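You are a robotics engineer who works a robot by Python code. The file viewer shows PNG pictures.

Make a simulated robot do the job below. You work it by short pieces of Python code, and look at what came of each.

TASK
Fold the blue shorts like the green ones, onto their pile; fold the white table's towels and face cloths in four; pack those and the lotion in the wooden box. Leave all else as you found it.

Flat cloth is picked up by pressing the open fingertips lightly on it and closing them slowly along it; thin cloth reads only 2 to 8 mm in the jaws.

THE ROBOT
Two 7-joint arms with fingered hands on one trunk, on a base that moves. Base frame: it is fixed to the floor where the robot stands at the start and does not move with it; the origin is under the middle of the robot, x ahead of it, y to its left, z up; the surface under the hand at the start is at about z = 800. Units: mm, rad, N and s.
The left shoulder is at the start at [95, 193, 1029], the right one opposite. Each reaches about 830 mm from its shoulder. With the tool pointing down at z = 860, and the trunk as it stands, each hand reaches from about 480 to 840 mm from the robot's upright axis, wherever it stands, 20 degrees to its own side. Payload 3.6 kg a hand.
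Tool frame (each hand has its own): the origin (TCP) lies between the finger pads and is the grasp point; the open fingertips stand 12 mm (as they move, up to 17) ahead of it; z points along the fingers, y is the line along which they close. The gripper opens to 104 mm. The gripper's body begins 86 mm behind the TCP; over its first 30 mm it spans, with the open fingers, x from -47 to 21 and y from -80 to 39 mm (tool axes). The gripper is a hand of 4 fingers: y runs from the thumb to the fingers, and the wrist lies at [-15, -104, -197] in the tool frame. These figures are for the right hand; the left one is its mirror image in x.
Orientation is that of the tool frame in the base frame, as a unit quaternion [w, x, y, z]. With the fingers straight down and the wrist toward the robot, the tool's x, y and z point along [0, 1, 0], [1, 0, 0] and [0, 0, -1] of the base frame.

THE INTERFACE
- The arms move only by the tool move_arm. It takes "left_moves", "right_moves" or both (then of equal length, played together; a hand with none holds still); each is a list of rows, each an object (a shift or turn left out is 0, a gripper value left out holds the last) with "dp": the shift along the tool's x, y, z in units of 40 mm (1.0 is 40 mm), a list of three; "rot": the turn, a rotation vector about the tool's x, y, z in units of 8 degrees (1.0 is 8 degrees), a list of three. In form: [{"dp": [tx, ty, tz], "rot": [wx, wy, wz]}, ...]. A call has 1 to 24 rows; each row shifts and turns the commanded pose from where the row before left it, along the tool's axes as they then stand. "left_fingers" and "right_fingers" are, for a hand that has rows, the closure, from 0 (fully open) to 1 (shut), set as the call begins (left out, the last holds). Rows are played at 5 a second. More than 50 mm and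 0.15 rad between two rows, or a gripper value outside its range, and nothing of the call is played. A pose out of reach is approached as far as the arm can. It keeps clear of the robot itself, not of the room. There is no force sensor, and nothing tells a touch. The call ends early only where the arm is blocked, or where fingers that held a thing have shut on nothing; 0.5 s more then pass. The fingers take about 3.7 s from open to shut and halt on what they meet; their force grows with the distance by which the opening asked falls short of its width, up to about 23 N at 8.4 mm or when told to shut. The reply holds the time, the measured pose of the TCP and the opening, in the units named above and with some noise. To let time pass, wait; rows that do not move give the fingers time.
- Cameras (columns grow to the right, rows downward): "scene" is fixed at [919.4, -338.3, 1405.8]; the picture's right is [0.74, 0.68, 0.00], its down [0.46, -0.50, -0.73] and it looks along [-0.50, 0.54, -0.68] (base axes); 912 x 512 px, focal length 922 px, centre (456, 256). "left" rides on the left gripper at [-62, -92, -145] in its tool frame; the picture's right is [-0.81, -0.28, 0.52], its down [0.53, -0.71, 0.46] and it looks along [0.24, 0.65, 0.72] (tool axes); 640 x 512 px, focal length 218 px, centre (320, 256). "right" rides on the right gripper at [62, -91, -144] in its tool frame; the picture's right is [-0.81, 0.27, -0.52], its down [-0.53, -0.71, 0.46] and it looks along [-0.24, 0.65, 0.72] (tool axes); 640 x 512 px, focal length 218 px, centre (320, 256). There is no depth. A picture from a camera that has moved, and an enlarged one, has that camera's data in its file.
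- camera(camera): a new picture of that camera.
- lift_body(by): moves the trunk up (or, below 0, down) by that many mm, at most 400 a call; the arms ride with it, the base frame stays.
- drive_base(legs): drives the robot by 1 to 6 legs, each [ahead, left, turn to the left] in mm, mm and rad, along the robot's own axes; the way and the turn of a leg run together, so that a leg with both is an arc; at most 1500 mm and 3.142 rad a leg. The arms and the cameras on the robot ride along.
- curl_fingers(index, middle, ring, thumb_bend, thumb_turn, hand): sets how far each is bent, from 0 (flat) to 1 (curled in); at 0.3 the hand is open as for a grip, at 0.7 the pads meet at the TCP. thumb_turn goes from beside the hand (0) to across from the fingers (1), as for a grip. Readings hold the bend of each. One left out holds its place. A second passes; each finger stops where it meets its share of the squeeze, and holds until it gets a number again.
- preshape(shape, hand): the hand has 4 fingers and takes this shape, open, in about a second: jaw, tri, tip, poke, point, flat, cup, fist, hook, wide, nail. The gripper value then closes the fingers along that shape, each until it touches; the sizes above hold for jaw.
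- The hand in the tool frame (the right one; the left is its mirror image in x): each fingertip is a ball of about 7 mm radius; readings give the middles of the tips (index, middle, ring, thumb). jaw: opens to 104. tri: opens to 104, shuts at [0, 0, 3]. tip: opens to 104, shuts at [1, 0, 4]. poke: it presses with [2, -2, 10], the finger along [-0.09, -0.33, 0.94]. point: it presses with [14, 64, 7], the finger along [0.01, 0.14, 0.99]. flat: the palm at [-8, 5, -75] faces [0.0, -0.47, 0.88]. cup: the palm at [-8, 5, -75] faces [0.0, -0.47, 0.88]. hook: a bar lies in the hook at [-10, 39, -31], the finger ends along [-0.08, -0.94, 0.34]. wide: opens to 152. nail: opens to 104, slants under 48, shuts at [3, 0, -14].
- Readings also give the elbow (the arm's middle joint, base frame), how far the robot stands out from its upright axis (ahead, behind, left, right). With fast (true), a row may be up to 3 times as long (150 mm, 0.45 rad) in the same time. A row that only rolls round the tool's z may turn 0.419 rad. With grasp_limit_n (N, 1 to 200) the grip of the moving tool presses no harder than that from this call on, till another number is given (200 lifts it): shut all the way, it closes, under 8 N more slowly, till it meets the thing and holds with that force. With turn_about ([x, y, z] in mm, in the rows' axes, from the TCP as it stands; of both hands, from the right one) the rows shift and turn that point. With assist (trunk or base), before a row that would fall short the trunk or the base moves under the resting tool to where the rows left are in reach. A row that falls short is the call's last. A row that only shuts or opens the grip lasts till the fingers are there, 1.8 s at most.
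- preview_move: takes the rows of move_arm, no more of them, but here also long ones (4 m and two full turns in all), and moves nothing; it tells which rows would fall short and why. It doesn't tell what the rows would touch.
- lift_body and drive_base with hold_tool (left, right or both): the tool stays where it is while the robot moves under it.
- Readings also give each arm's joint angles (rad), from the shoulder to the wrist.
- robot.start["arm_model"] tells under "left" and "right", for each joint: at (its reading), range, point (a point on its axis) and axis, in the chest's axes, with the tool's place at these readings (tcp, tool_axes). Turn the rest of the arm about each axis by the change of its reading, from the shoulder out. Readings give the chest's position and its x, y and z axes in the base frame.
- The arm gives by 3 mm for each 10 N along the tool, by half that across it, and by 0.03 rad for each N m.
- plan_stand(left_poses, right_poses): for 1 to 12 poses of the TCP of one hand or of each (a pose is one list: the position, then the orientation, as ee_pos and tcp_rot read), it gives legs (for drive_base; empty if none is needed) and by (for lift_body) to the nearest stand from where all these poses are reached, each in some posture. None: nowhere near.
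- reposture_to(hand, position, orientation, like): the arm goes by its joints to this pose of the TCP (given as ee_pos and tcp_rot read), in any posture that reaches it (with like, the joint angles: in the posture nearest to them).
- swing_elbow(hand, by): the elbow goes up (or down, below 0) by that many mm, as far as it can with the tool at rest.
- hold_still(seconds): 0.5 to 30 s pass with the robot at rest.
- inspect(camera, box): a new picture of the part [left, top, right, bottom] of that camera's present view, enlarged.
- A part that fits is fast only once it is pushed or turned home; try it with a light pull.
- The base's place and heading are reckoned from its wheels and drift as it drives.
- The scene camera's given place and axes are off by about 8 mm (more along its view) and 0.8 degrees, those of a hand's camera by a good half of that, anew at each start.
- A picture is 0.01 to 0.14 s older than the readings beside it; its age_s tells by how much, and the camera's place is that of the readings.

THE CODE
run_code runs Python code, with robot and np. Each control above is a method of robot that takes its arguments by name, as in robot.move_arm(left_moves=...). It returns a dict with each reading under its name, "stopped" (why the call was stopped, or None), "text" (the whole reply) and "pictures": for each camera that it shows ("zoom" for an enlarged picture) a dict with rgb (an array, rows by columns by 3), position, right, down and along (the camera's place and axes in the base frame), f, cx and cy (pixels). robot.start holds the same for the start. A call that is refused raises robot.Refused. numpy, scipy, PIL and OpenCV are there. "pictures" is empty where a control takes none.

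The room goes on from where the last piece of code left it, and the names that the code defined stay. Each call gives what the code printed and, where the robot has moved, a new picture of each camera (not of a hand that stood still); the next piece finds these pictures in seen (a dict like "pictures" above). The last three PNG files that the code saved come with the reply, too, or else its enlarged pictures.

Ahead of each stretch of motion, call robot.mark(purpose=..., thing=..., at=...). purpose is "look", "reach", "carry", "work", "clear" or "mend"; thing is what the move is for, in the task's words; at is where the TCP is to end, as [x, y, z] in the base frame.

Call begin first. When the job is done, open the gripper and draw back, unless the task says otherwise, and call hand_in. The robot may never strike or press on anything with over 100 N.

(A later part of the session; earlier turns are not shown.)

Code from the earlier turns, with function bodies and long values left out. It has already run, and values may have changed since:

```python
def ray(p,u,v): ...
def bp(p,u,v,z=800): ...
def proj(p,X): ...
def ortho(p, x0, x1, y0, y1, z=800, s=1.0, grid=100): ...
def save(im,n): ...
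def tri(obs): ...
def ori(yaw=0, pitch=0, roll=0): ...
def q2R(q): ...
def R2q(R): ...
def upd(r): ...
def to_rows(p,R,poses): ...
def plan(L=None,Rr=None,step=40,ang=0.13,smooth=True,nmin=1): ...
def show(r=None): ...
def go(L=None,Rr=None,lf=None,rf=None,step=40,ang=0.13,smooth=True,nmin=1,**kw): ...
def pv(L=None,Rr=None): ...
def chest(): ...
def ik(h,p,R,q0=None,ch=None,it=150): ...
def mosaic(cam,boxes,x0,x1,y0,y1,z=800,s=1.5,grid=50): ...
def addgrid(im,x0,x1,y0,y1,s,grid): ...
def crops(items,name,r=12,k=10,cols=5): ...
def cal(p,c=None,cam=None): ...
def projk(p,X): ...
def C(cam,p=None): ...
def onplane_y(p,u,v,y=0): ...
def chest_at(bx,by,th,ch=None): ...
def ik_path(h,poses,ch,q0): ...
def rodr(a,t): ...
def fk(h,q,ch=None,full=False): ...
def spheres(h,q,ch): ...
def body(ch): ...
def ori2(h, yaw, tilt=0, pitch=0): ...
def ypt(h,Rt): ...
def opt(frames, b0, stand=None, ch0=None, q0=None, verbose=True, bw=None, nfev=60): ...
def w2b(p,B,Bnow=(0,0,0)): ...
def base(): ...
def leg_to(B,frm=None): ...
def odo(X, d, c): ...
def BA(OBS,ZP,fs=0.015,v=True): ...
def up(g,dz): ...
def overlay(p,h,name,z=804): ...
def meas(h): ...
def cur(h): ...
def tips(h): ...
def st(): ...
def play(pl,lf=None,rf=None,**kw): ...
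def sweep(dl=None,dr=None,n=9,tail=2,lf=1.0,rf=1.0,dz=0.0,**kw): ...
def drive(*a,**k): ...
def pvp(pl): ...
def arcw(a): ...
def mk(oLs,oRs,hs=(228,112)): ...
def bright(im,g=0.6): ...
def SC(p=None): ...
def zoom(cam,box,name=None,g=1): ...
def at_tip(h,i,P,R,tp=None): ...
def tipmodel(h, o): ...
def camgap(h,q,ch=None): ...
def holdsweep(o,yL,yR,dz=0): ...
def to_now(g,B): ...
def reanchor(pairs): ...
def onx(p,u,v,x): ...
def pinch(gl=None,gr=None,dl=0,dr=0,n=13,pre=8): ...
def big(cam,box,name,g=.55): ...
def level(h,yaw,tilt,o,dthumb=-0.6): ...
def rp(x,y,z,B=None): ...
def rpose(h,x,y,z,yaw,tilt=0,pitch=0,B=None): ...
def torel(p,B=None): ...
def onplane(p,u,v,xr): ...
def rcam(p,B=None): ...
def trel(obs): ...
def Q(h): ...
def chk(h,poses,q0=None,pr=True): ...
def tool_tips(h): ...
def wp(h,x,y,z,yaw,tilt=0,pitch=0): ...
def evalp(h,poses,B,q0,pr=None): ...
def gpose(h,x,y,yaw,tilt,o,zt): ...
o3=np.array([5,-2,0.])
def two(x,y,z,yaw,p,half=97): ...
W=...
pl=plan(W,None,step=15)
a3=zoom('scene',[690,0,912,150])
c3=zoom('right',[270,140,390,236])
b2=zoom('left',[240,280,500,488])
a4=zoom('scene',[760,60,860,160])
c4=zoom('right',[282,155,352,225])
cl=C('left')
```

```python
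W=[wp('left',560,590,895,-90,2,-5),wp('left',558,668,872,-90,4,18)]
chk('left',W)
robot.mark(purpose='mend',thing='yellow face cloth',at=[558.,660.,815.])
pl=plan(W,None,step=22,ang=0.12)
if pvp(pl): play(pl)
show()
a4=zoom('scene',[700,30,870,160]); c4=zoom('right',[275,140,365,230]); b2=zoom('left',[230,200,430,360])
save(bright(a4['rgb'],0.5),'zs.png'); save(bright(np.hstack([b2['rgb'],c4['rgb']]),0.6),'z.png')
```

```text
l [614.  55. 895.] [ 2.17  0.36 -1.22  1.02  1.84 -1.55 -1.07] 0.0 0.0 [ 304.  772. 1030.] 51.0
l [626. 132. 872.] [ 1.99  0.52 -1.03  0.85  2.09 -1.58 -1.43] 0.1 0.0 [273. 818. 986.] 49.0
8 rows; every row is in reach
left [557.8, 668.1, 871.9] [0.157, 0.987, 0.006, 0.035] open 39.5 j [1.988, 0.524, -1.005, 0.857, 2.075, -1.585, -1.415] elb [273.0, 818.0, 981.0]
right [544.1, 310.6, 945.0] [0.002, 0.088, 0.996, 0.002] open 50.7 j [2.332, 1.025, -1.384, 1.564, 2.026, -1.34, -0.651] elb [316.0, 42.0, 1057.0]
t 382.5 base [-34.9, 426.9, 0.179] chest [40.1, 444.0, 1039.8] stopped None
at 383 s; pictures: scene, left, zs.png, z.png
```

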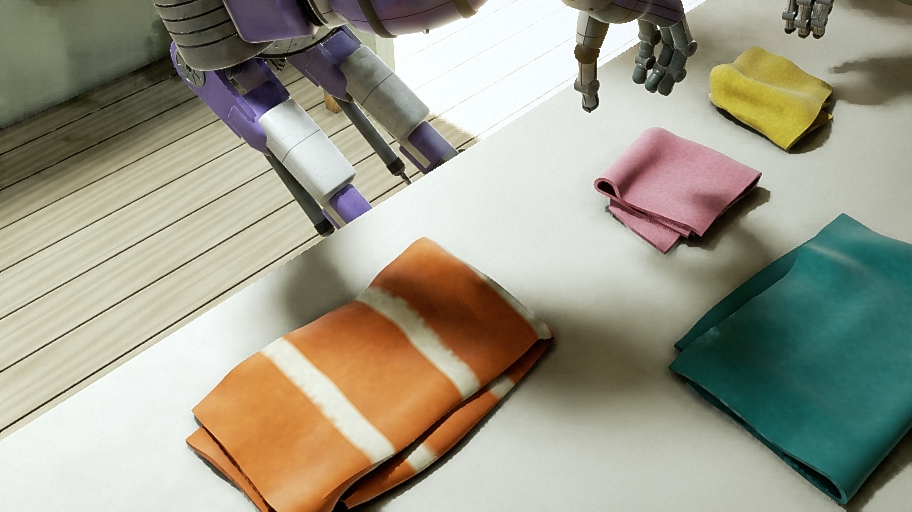

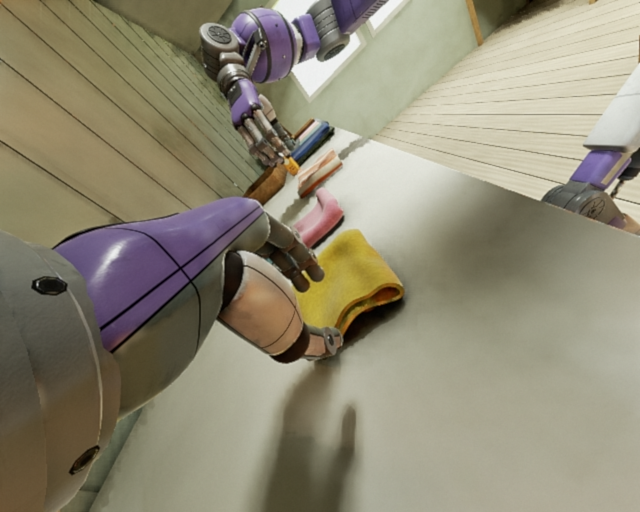

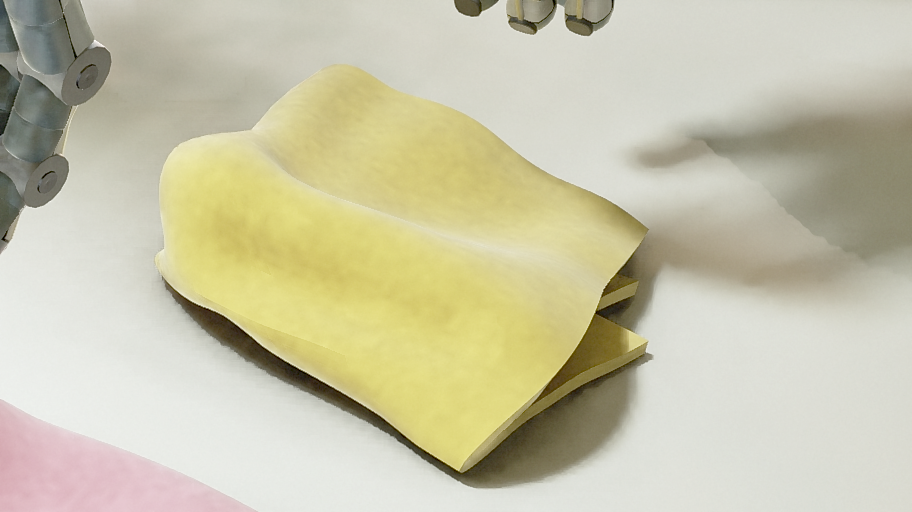

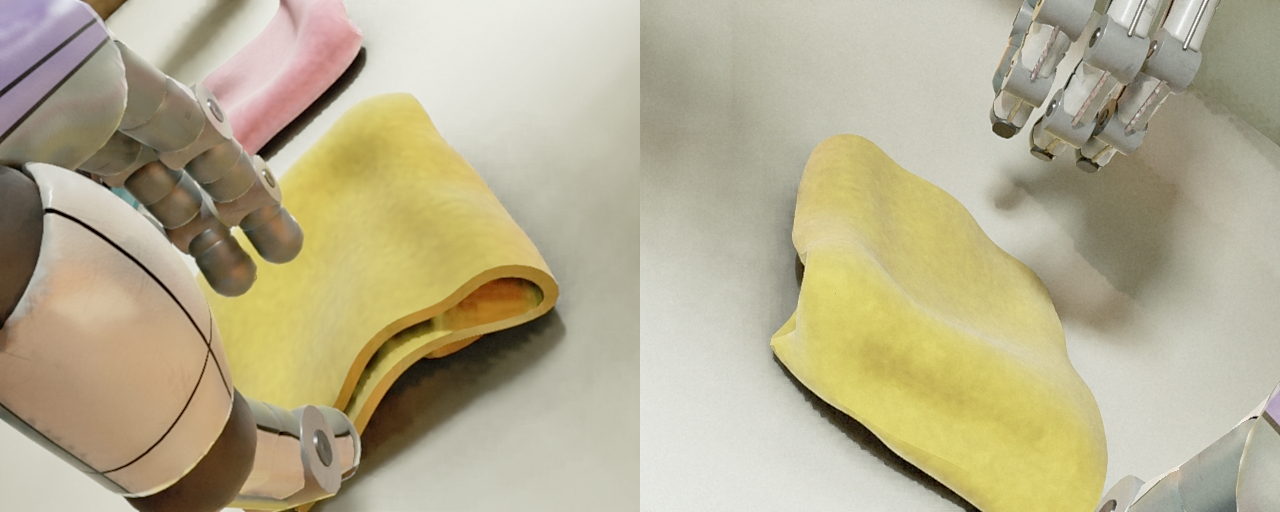

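```python
print('tube top',tri([(b2,510,268),(c4,200,134)]))
print('edge hump',tri([(b2,372,345),(c4,315,205)]))
print('tube top s',tri([(b2,510,268),(a4,340,66)]),'hump s',tri([(b2,372,345),(a4,472,118)]))
for nm,s in dict(lower_edge=(400,385),lower_edge2=(365,425),upper=(372,345),bot_tube=(462,345),tube_bottom=(500,325)).items():
    print(nm,[np.round(bp(b2,*s,z)) for z in (804,815,825,835,845)])
```

```text
tube top (array([506.78529821, 646.88974463, 830.94333703]), [array([ 5.2, -2.5]), array([4.1, 1.8])])
edge hump (array([555.32259378, 645.07441793, 832.11410201]), [array([ 0.6, -0.2]), array([0.6, 0.2])])
tube top s (array([512.20924084, 647.9493268 , 830.4023062 ]), [array([-9.2, 11.2]), array([-12.5,  -4.6])]) hump s (array([559.27813613, 645.02099334, 831.0636098 ]), [array([-7.9,  7.9]), array([-11.6,  -1.5])])
lower_edge [array([563., 639., 804.]), array([558., 648., 815.]), array([553., 657., 825.]), array([549., 666., 835.]), array([544., 675., 845.])]
lower_edge2 [array([579., 646., 804.]), array([573., 655., 815.]), array([567., 664., 825.]), array([562., 672., 835.]), array([556., 681., 845.])]
upper [array([569., 616., 804.]), array([564., 628., 815.]), array([559., 638., 825.]), array([554., 648., 835.]), array([549., 658., 845.])]
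bot_tube [array([538., 637., 804.]), array([535., 647., 815.]), array([531., 656., 825.]), array([528., 665., 835.]), array([525., 674., 845.])]
tube_bottom [array([524., 638., 804.]), array([521., 648., 815.]), array([519., 657., 825.]), array([517., 666., 835.]), array([515., 675., 845.])]
at 383 s; pictures: none, as the robot has not moved
```

```python
W=[wp('left',561,664,850,-90,3,32),wp('left',562,655,838,-90,3,38),wp('left',562,626,837,-90,3,38)]
chk('left',W)
pl=plan(W,None,step=10,ang=0.1)
if pvp(pl):
    play(pl); st()
    b2=zoom('left',[260,240,400,352]); a4=zoom('scene',[720,20,890,150])
    save(bright(a4['rgb'],0.5),'zs.png'); save(bright(b2['rgb'],0.6),'z.png')
```

```text
l [629. 127. 850.] [ 1.92  0.44 -0.93  0.6   2.21 -1.66 -1.59] 0.0 0.0 [282. 798. 962.] 48.0
l [628. 118. 838.] [ 1.89  0.39 -0.89  0.49  2.26 -1.7  -1.67] 0.1 0.0 [288. 784. 953.] 50.0
l [623.  90. 837.] [ 1.83  0.41 -0.89  0.66  2.26 -1.59 -1.59] 0.2 0.0 [280. 789. 938.] 53.0
7 rows; every row is in reach
left [561.9 625.8 836.9] d [0. 0. 0.] [-89.7   2.7  37.9] open 39.5 j [1.84, 0.419, -0.915, 0.663, 2.286, -1.585, -1.592]
   tips [[556.0, 602.5, 851.1], [573.6, 602.2, 850.3], [589.7, 605.4, 855.1], [562.0, 645.7, 816.9]]
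right [544.2 310.8 944.9] d [0. 0. 0.] [80.   0.2  0.2] open 50.7 j [2.332, 1.025, -1.384, 1.564, 2.026, -1.34, -0.651]
   tips [[544.0, 344.4, 941.5], [560.9, 341.6, 940.9], [576.1, 338.4, 945.0], [538.0, 278.1, 941.6]]
t 384.4 base [-34.9 426.9  10.3] stopped None
at 384 s; pictures: scene, left, zs.png, z.png
```

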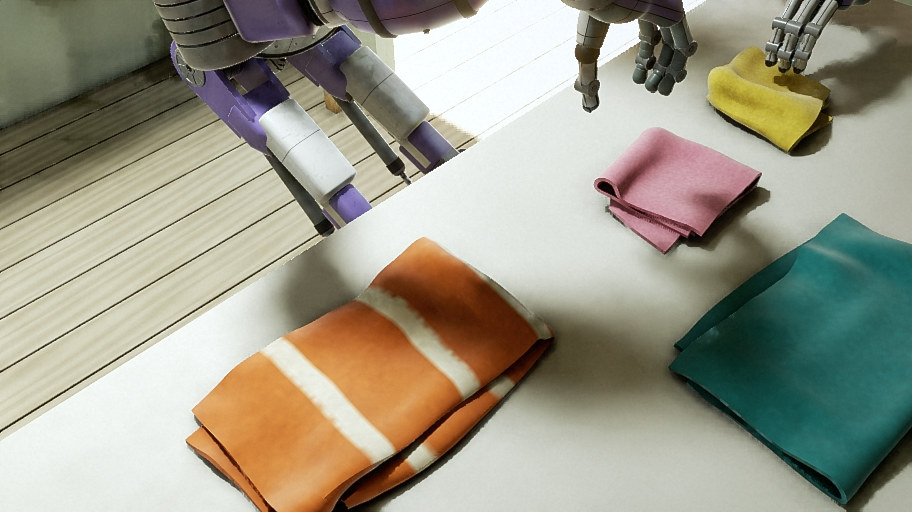

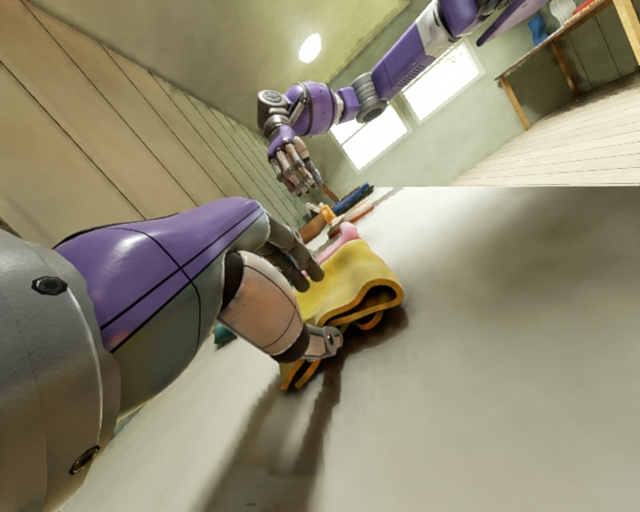

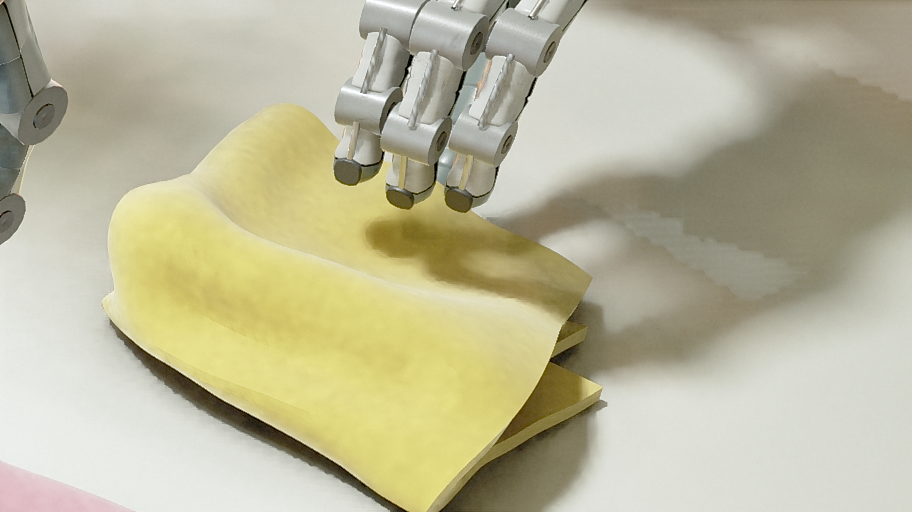

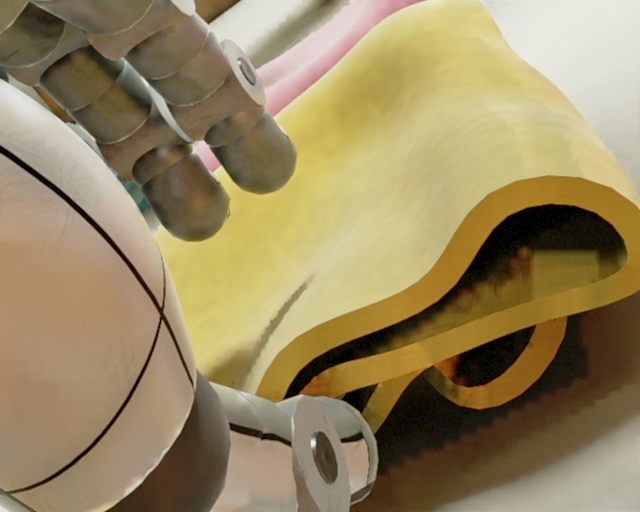

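```python
play(plan([wp('left',562,625,830,-90,3,38),wp('left',562,627,828,-90,3,38)],None,step=1.2,nmin=8),lf=1.0); st()
print(tool_tips('left'))
b2=zoom('left',[260,240,420,368]); a4=zoom('scene',[720,20,890,150])
save(bright(a4['rgb'],0.5),'zs.png'); save(bright(b2['rgb'],0.6),'z.png')
```

```text
left [562.  626.7 828.3] d [ 0.  -0.3  0.3] [-89.7   2.7  37.9] open 0.0 j [1.833, 0.407, -0.913, 0.632, 2.279, -1.593, -1.618]
   tips [[555.1, 620.0, 827.0], [574.2, 621.5, 828.3], [590.0, 627.9, 829.2], [562.8, 629.7, 820.1]]
right [544.1 310.8 945. ] d [0. 0. 0.] [80.   0.2  0.2] open 50.7 j [2.332, 1.025, -1.384, 1.564, 2.026, -1.34, -0.651]
   tips [[543.9, 344.4, 941.6], [560.8, 341.6, 941.0], [576.0, 338.4, 945.1], [537.9, 278.1, 941.7]]
t 386.6 base [-34.9 426.9  10.3] stopped None
[[-7.2  4.5  4.8]
 [12.   4.1  3.8]
 [28.  -0.3 -0.1]
 [ 0.6 -7.4  4.7]]
at 387 s; pictures: scene, left, zs.png, z.png
```

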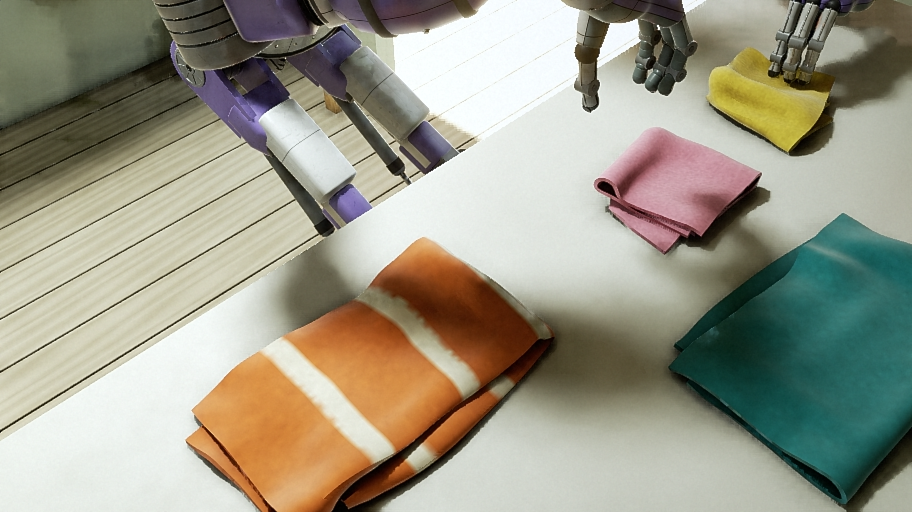

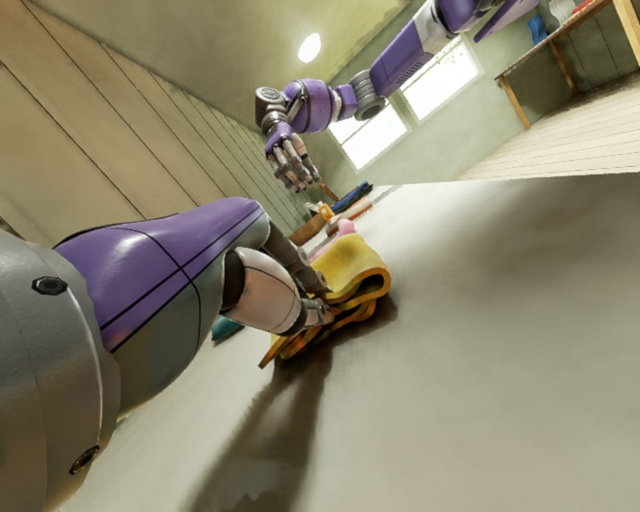

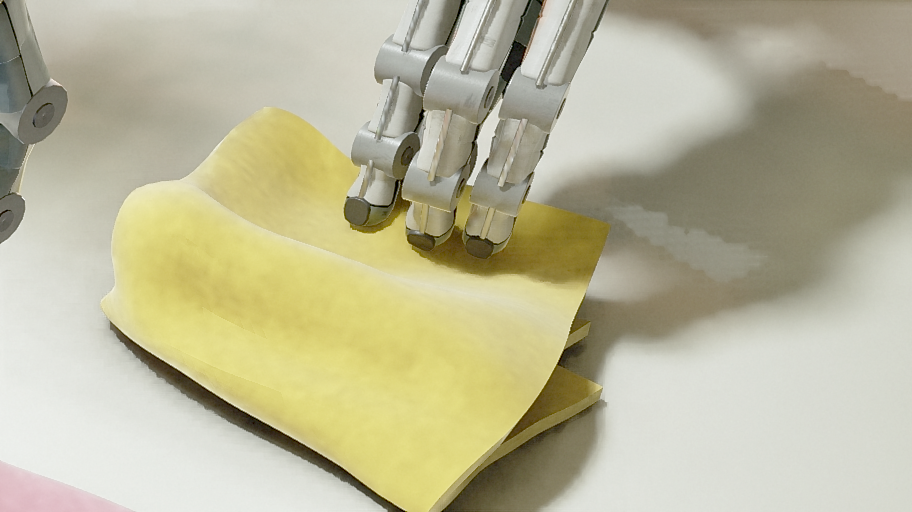

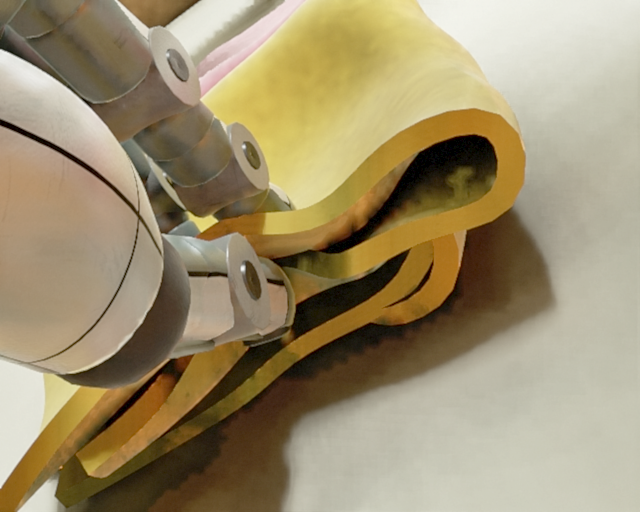

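```python
W=[wp('left',566,621,838,-93,3,36),wp('left',574,608,838,-100,3,36)]
chk('left',W)
pl=plan(W,None,step=4,ang=0.05)
if pvp(pl): play(pl)
st()
b2=zoom('left',[240,240,420,384]); a4=zoom('scene',[700,30,880,170])
save(bright(a4['rgb'],0.5),'zs.png'); save(bright(b2['rgb'],0.6),'z.png')
```

```text
l [626.  84. 838.] [ 1.91  0.34 -0.94  0.5   2.25 -1.67 -1.66] 0.1 0.0 [297. 768. 956.] 51.0
l [631.  70. 838.] [ 2.04  0.13 -0.97  0.07  2.19 -1.87 -1.85] 16.0 0.022 [313. 738. 973.] 54.0
8 rows; left hand would fall short: row 6, 7, 8 (row 6: the arm is stretched; short by 3.0 mm and 0.017 rad; the last pose is in reach with the trunk moved by -50.0 mm; with assist the robot looks for a place from which the rows are in reach)
left [562.  626.7 828.3] d [ 0.  -0.3  0.3] [-89.7   2.7  37.9] open 0.0 j [1.833, 0.407, -0.913, 0.632, 2.279, -1.593, -1.618]
   tips [[555.1, 620.0, 827.0], [574.2, 621.5, 828.3], [590.0, 627.9, 829.2], [562.8, 629.7, 820.1]]
right [544.1 310.8 945. ] d [0. 0. 0.] [80.   0.2  0.2] open 50.7 j [2.332, 1.025, -1.384, 1.564, 2.026, -1.34, -0.651]
   tips [[543.9, 344.4, 941.6], [560.8, 341.6, 941.0], [576.0, 338.4, 945.1], [537.9, 278.1, 941.7]]
t 386.6 base [-34.9 426.9  10.3] stopped None
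at 387 s; pictures: scene, zs.png, z.png
```

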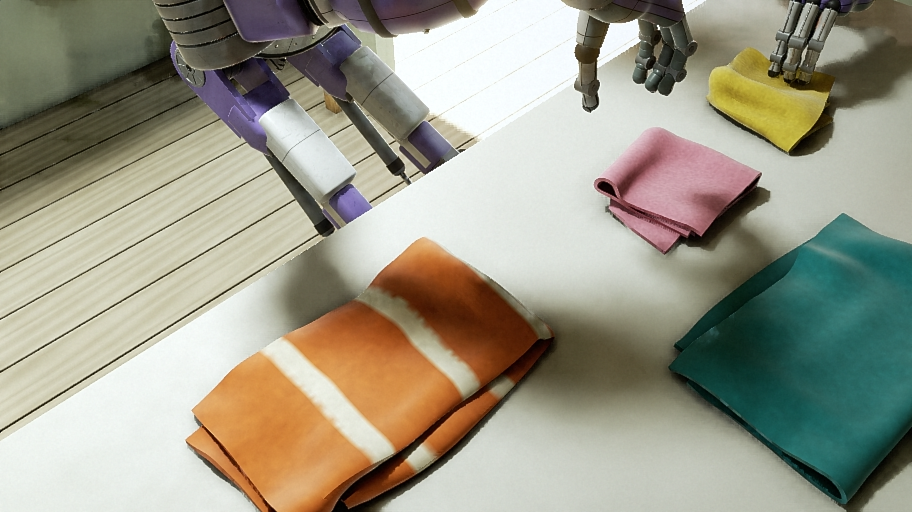

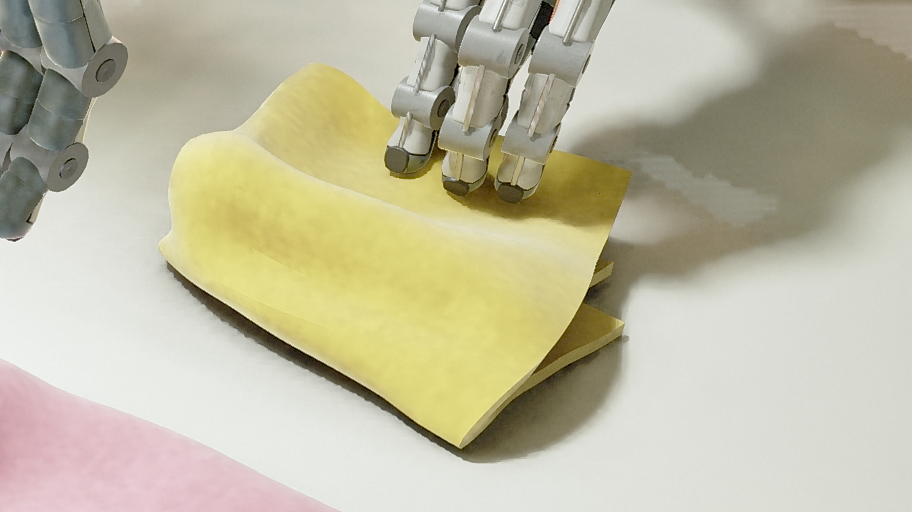

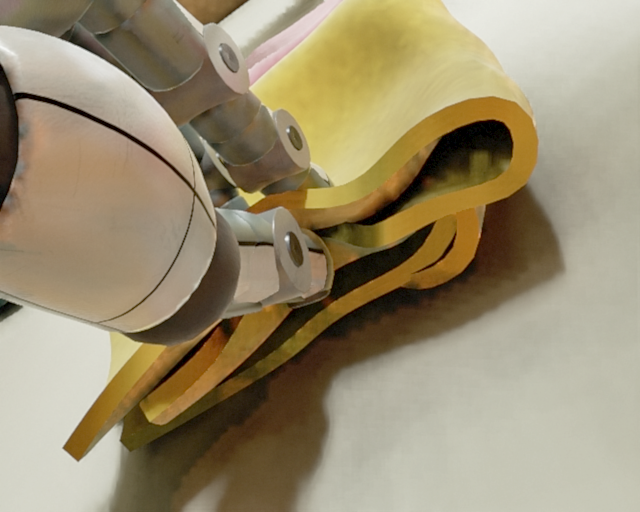

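```python
W=[wp('left',566,621,840,-93,6,32),wp('left',573,607,842,-98,9,28)]
chk('left',W)
pl=plan(W,None,step=4,ang=0.05)
if pvp(pl): play(pl)
st()
b2=zoom('left',[240,240,420,384]); a4=zoom('scene',[700,30,880,170])
save(bright(a4['rgb'],0.5),'zs.png'); save(bright(b2['rgb'],0.6),'z.png')
```

```text
l [626.  84. 840.] [ 1.87  0.42 -0.95  0.73  2.22 -1.55 -1.59] 0.0 0.0 [282. 792. 948.] 55.0
l [630.  69. 842.] [ 1.92  0.37 -0.98  0.68  2.17 -1.58 -1.64] 0.0 0.0 [294. 776. 960.] 56.0
8 rows; every row is in reach
left [573.1 607.  841.9] d [0. 0. 0.] [-98.1   9.2  27.9] open 0.0 j [1.918, 0.367, -0.967, 0.682, 2.157, -1.578, -1.639]
   tips [[566.3, 599.4, 838.9], [584.2, 601.9, 840.9], [600.8, 605.5, 845.8], [574.4, 611.9, 835.4]]
right [544.2 310.8 945. ] d [0. 0. 0.] [80.   0.2  0.2] open 50.7 j [2.332, 1.025, -1.384, 1.564, 2.026, -1.34, -0.651]
   tips [[544.0, 344.4, 941.6], [560.9, 341.6, 941.0], [576.1, 338.4, 945.1], [538.0, 278.1, 941.7]]
t 388.7 base [-34.9 426.9  10.3] stopped None
at 389 s; pictures: scene, left, zs.png, z.png
```

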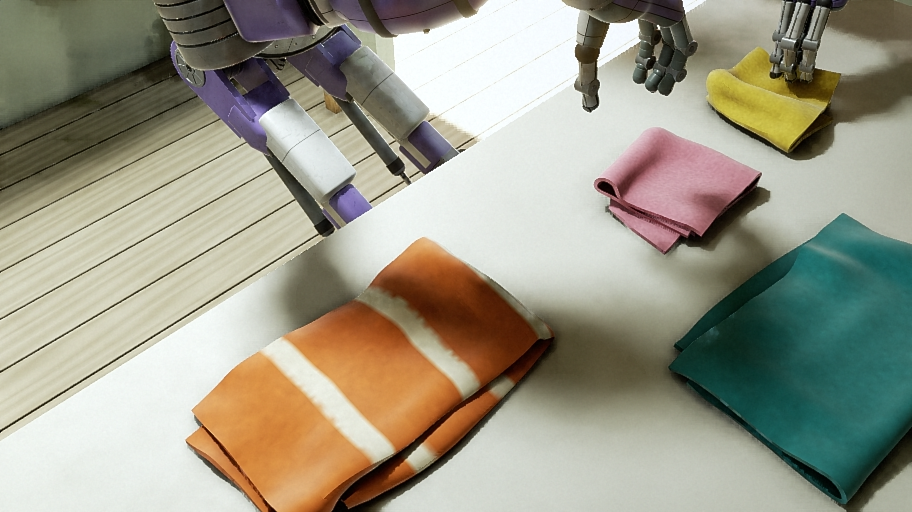

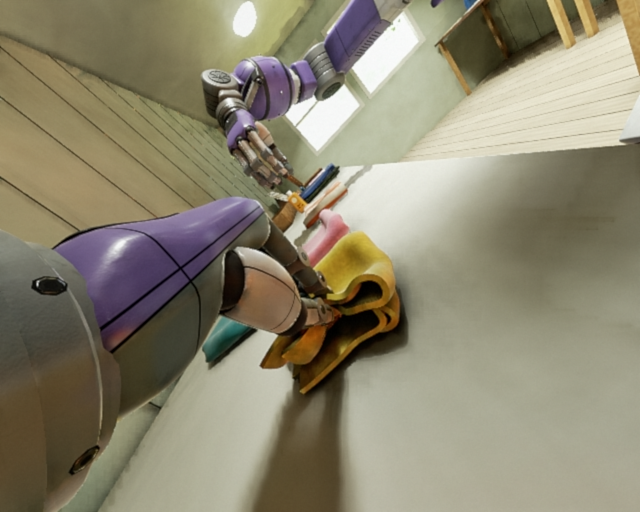

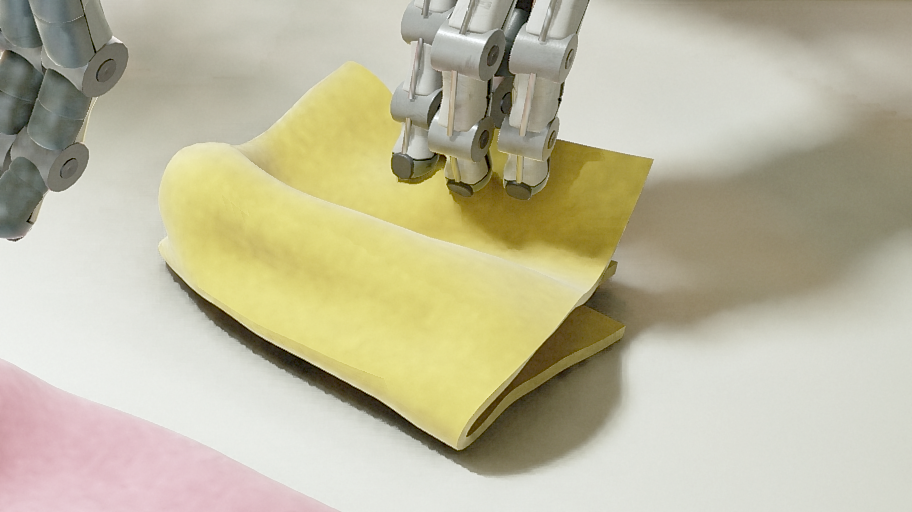

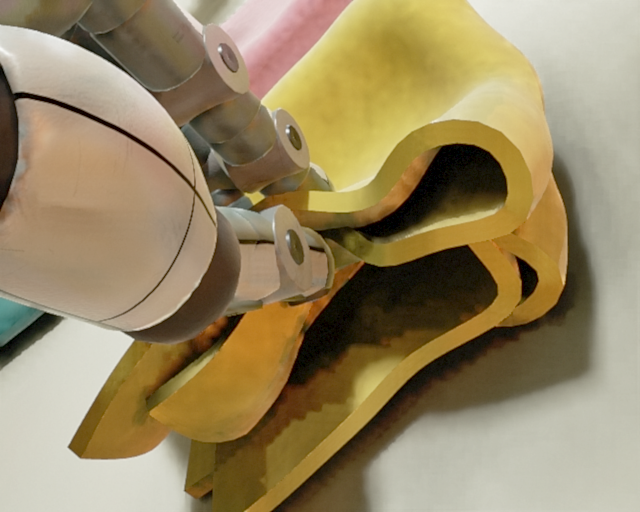

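```python
W=[wp('left',574,592,872,-97,8,22),wp('left',574,560,905,-95,6,10),wp('left',574,525,915,-94,5,0)]
chk('left',W)
pl=plan(W,None,step=12,ang=0.08)
if pvp(pl): play(pl)
st()
b2=zoom('left',[240,260,480,452]); a4=zoom('scene',[690,10,890,180])
save(bright(a4['rgb'],0.5),'zs.png'); save(bright(b2['rgb'],0.6),'z.png')
```

```text
l [629.  54. 872.] [ 1.98  0.38 -1.01  0.81  2.1  -1.53 -1.49] 0.0 0.0 [296. 780. 977.] 54.0
l [623.  23. 905.] [ 2.11  0.33 -1.11  0.91  1.99 -1.5  -1.26] 0.0 0.0 [ 307.  765. 1013.] 53.0
l [617. -12. 915.] [ 2.2   0.23 -1.21  0.92  1.89 -1.5  -1.12] 0.2 0.0 [ 320.  734. 1038.] 54.0
10 rows; every row is in reach
left [574.5 525.3 915.2] d [0. 0. 0.] [-93.6   5.1   0.3] open 0.0 j [2.197, 0.225, -1.192, 0.922, 1.883, -1.503, -1.119]
   tips [[568.3, 520.6, 910.0], [585.8, 522.0, 911.8], [602.3, 523.9, 917.8], [575.3, 532.7, 911.8]]
right [544.2 310.6 945. ] d [0. 0. 0.] [80.   0.2  0.2] open 50.7 j [2.33, 1.025, -1.384, 1.564, 2.026, -1.34, -0.653]
   tips [[544.0, 344.2, 941.6], [560.9, 341.4, 941.0], [576.1, 338.2, 945.1], [538.0, 277.9, 941.7]]
t 391.3 base [-34.9 426.9  10.3] stopped None
at 391 s; pictures: scene, left, zs.png, z.png
```

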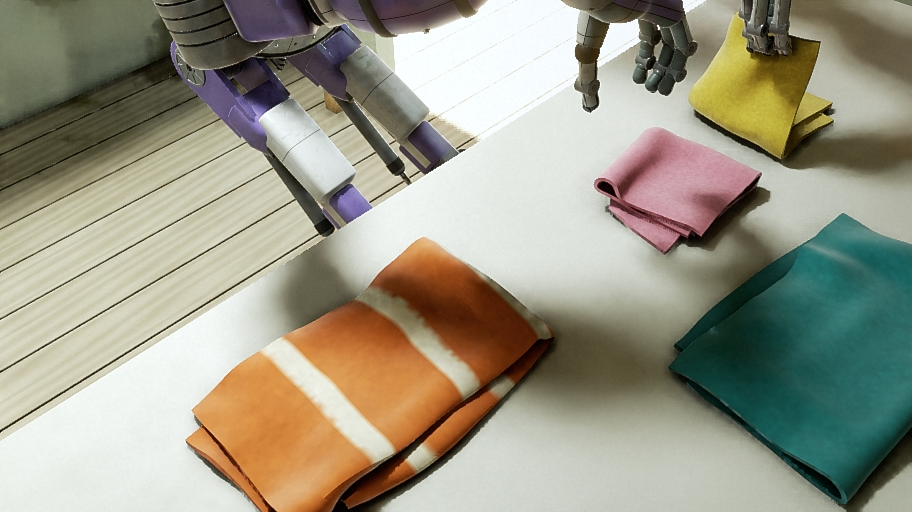

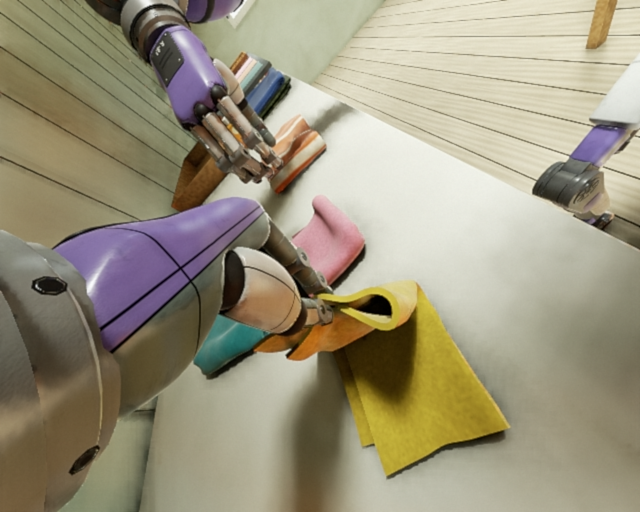

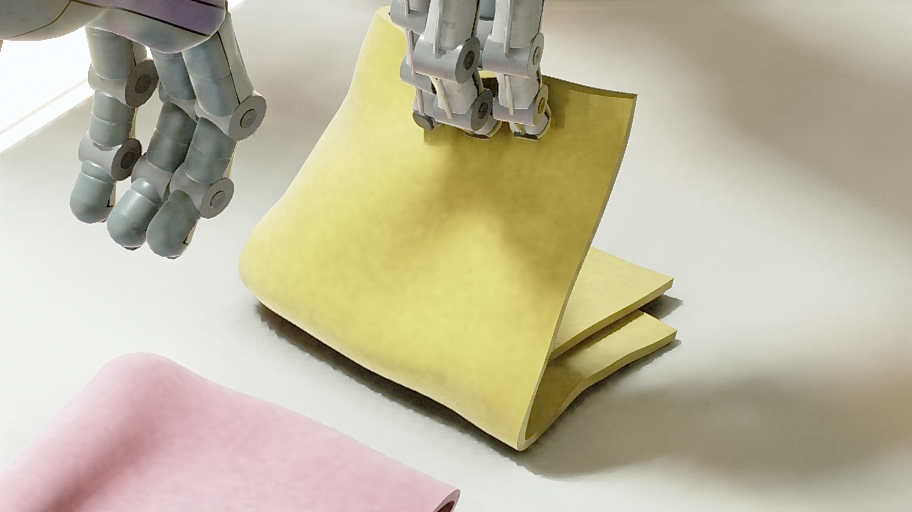

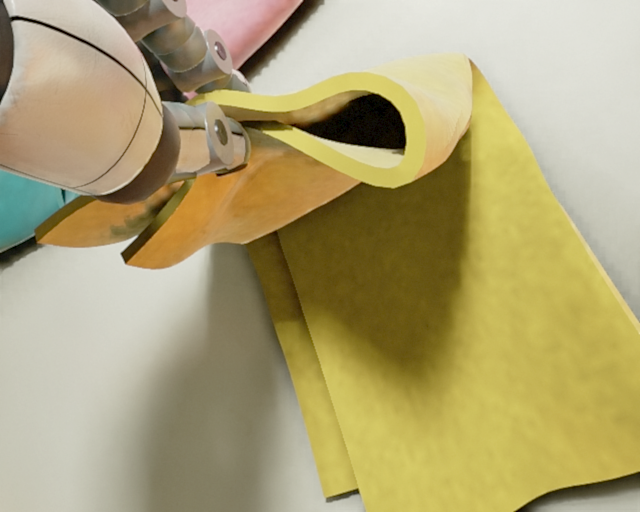

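```python
cl=C('left')
for nm,s,z in [('tube end',(509,428),808),('inner',(387,477),811),('outer',(361,447),804),('crease near',(416,281),808),('crease far inner',(344,348),811)]:
    print(nm,np.round(bp(cl,*s,z)))
print('crease far',np.round(bp(a4,522,448,804)-o3),'outer',np.round(bp(a4,676,333,804)-o3),'inner',np.round(bp(a4,673,280,812)-o3), 'crease near',np.round(bp(a4,245,275,812)-o3))
print('top outer corner',tri([(b2,36,235),(a4,636,95)]))
for z in (915,925): print('top tube',np.round(bp(b2,425,135,z)),'outer',np.round(bp(b2,36,235,z)),'inner',np.round(bp(b2,123,258,z)))
```

```text
tube end [521. 638. 808.]
inner [628. 636. 811.]
outer [646. 611. 804.]
crease near [506. 505. 808.]
crease far inner [618. 524. 811.]
crease far [635. 502. 804.] outer [643. 608. 804.] inner [629. 628. 812.] crease near [505. 519. 812.]
top outer corner (array([633.13645707, 531.31432427, 933.03888782]), [array([ 3.4, -3.6]), array([ 4.1, -1.4])])
top tube [524. 564. 915.] outer [654. 519. 915.] inner [620. 545. 915.]
top tube [523. 567. 925.] outer [643. 526. 925.] inner [611. 550. 925.]
at 391 s; pictures: none, as the robot has not moved
```

```python
W=[wp('left',573,560,903,-95,6,12),wp('left',572,592,874,-96,7,24),wp('left',573,611,840,-96,8,32),wp('left',573,614,833,-96,8,33)]
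pl=plan(W,None,step=12,ang=0.08)
if pvp(pl): play(pl)
st()
b2=zoom('left',[240,240,440,400]); a4=zoom('scene',[690,10,890,180])
save(bright(a4['rgb'],0.5),'zs.png'); save(bright(b2['rgb'],0.6),'z.png')
```

```text
11 rows; every row is in reach
left [573.3 614.8 833. ] d [0.3 0.8 0. ] [-96.    7.9  32.6] open 0.0 j [1.901, 0.342, -0.934, 0.567, 2.196, -1.62, -1.688]
   tips [[566.1, 608.6, 830.7], [584.4, 609.9, 832.0], [601.1, 614.3, 836.1], [574.2, 619.2, 826.1]]
right [544.1 310.5 945. ] d [0. 0. 0.] [80.   0.2  0.2] open 50.7 j [2.332, 1.025, -1.384, 1.564, 2.026, -1.34, -0.651]
   tips [[543.9, 344.1, 941.6], [560.8, 341.3, 941.0], [576.0, 338.1, 945.1], [537.9, 277.8, 941.7]]
t 393.9 base [-34.9 426.9  10.3] stopped None
at 394 s; pictures: scene, left, zs.png, z.png
```

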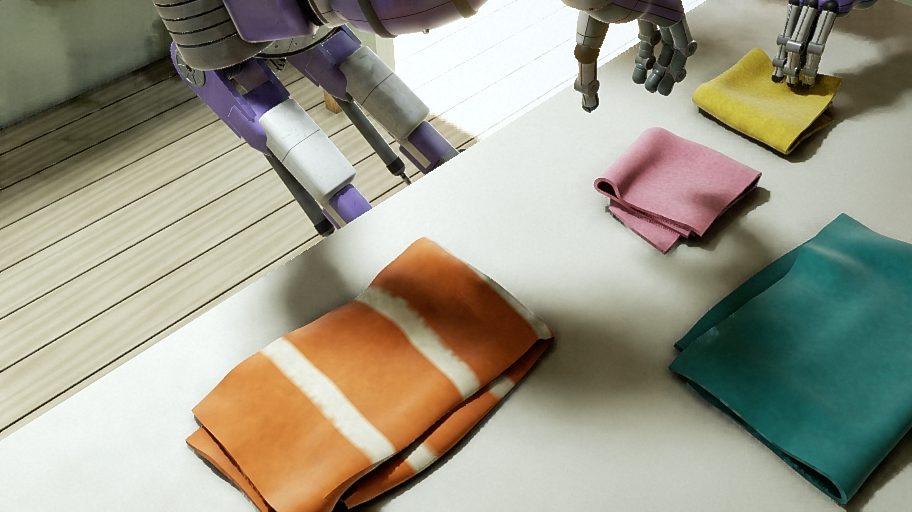

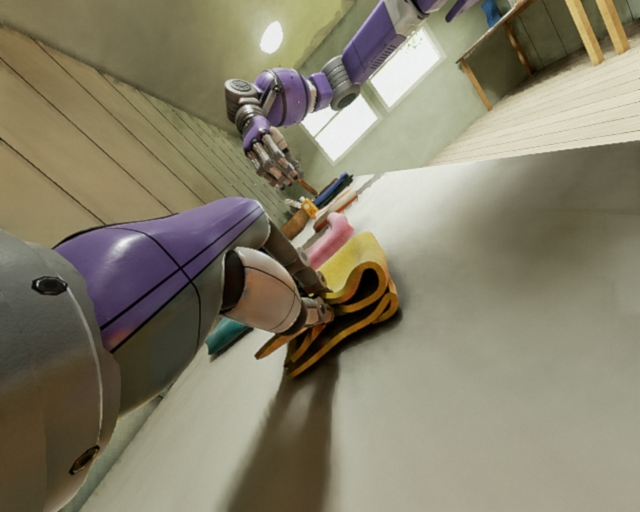

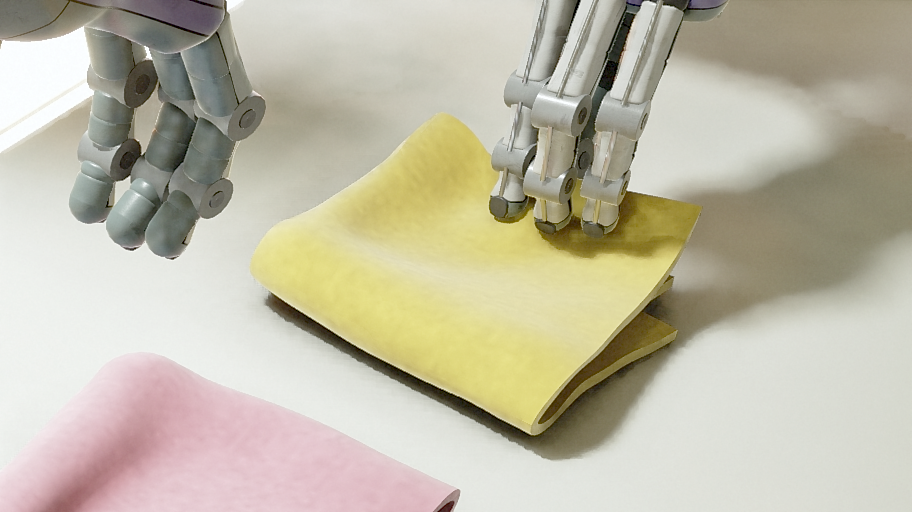

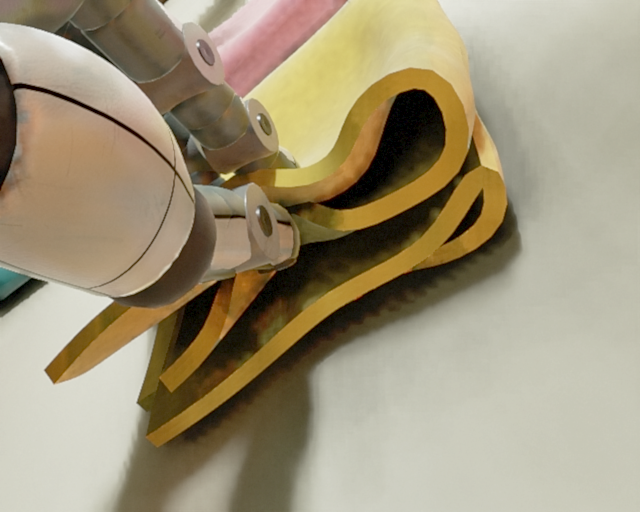

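```python
robot.mark(purpose='clear',thing='yellow face cloth',at=[570.,650.,870.])
play(plan([wp('left',573,616,834,-96,8,31),wp('left',573,622,836,-96,8,28)],None,step=2,nmin=6),lf=0.78)
go([wp('left',574,648,842,-95,8,24),wp('left',572,655,875,-92,6,20)],None,step=14)
robot.mark(purpose='reach',thing='pink face cloth',at=[580.,445.,820.])
pl=plan([wp('left',574,590,900,-88,6,20),wp('left',578,478,872,-84,6,24)],None,step=26)
if pvp(pl): play(pl,lf=0.5)
show()
b2=zoom('left',[230,200,450,376]); a4=zoom('scene',[670,20,870,180])
save(bright(a4['rgb'],0.5),'zs.png'); save(bright(b2['rgb'],0.6),'z.png')
```

```text
8 rows; every row is in reach
left [578.2, 477.4, 871.6] [0.203, 0.975, 0.062, 0.062] open 50.1 j [1.93, 0.354, -1.103, 1.168, 2.005, -1.091, -1.072] elb [296.0, 771.0, 958.0]
right [544.2, 310.5, 944.8] [0.002, 0.087, 0.996, 0.002] open 50.7 j [2.332, 1.025, -1.384, 1.564, 2.026, -1.342, -0.651] elb [316.0, 42.0, 1056.0]
t 400.1 base [-34.9, 426.9, 0.179] chest [40.2, 444.2, 1039.6] stopped None
at 400 s; pictures: scene, left, zs.png, z.png
```

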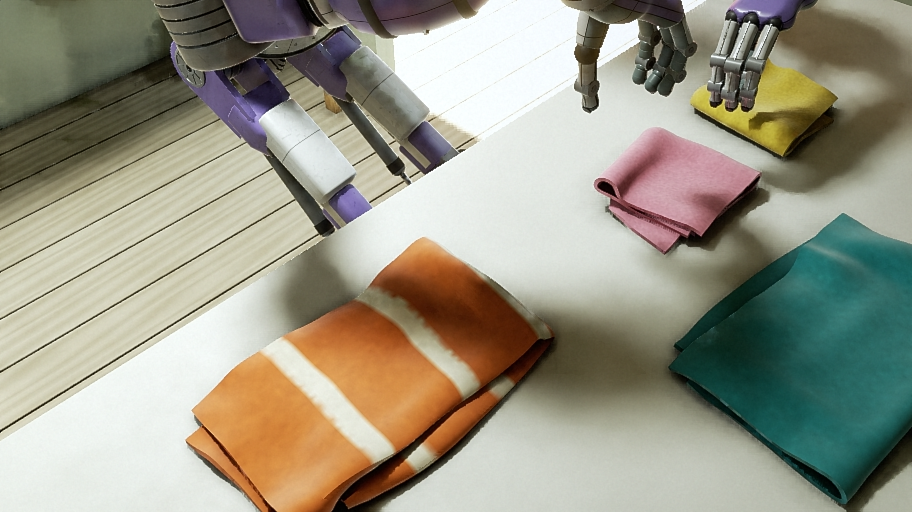

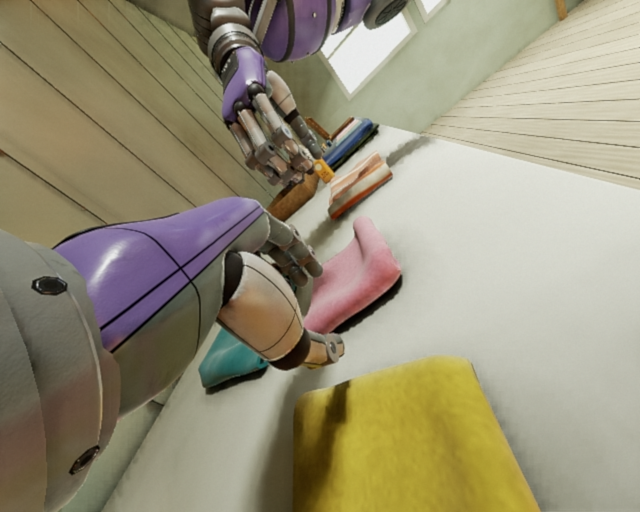

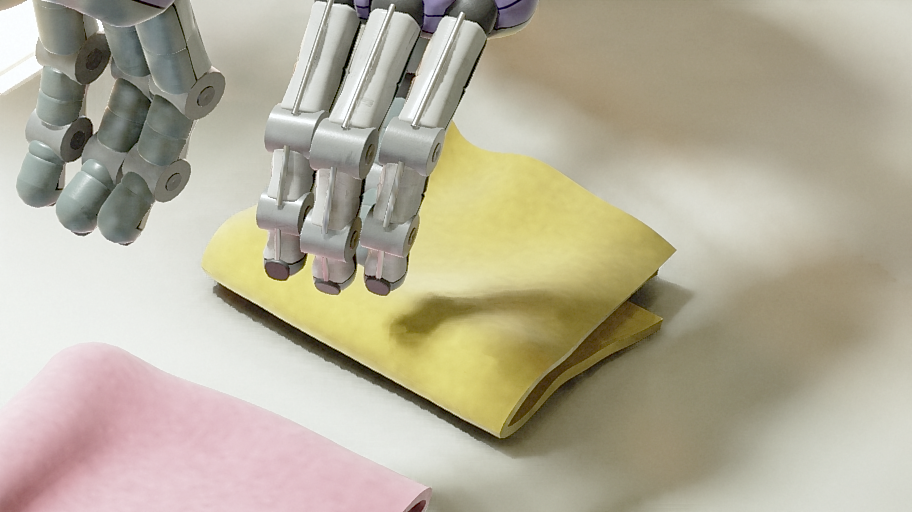

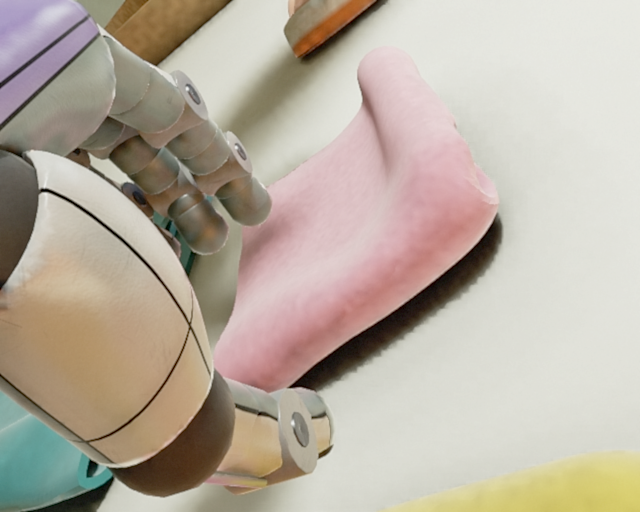

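```python
print('pink edge',[np.round(bp(b2,u,v,818)) for u,v in [(497,205),(420,285),(340,350),(290,385)]])
Rl=ori2('left',-82,3,10.7); tp=Rl.apply(tipmodel('left',40)); print(np.round(tp,1))
Pl=np.array([583,449,808.3])-tp[3]; print(Pl, np.round(Pl+tp,1))
gl=(Pl,Rl)
L=[wp('left',584,440,855,-83,4,15),up(gl,12)]
R_=[wp('right',538,220,925,86,2,0),wp('right',532,160,885,90,3,0)]
chk('right',R_)
pl=plan(L,R_,step=24)
if pvp(pl):
    play(pl,lf=0.62,rf=0.45)
    go([gl],None,step=6); st()
    b2=zoom('left',[240,230,420,374]); a4=zoom('scene',[570,90,810,270])
    save(bright(a4['rgb'],0.6),'zs.png'); save(bright(b2['rgb'],0.6),'z.png')
```

```text
pink edge [array([523., 421., 818.]), array([557., 438., 818.]), array([592., 448., 818.]), array([615., 453., 818.])]
[[ -1.9 -28.3   1. ]
 [ 14.4 -25.9   1.7]
 [ 31.  -23.4   6.5]
 [ -3.   26.2  -8.3]]
[586.01015613 422.75004598 816.62584546] [[584.1 394.4 817.6]
 [600.5 396.8 818.3]
 [617.  399.4 823.1]
 [583.  449.  808.3]]
r [ 527. -306.  925.] [ 2.28  1.18 -1.36  1.49  2.1  -1.46 -0.98] 0.0 0.0 [ 281.   10. 1044.] 59.0
r [ 510. -364.  885.] [ 2.19  1.27 -1.38  1.42  2.13 -1.49 -1.24] 0.1 0.0 [ 259.   -7. 1032.] 53.0
7 rows; every row is in reach
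left [586.3 423.8 818. ] d [0.3 1.  1.4] [-81.9   3.1  10.9] open 40.0 j [1.983, 0.141, -1.246, 0.995, 1.833, -1.089, -0.944]
   tips [[584.2, 396.5, 818.8], [601.2, 398.3, 819.9], [617.6, 401.0, 824.8], [583.1, 450.5, 810.0]]
right [531.5 159.2 885.7] d [0. 0. 0.] [89.7  3.2 -0.2] open 56.0 j [2.168, 1.276, -1.344, 1.426, 2.121, -1.487, -1.229]
   tips [[525.9, 194.5, 881.5], [543.4, 194.1, 882.2], [558.6, 195.0, 887.6], [530.7, 122.9, 882.7]]
t 402.7 base [-34.9 426.9  10.3] stopped None
at 403 s; pictures: scene, right, left, zs.png, z.png
```

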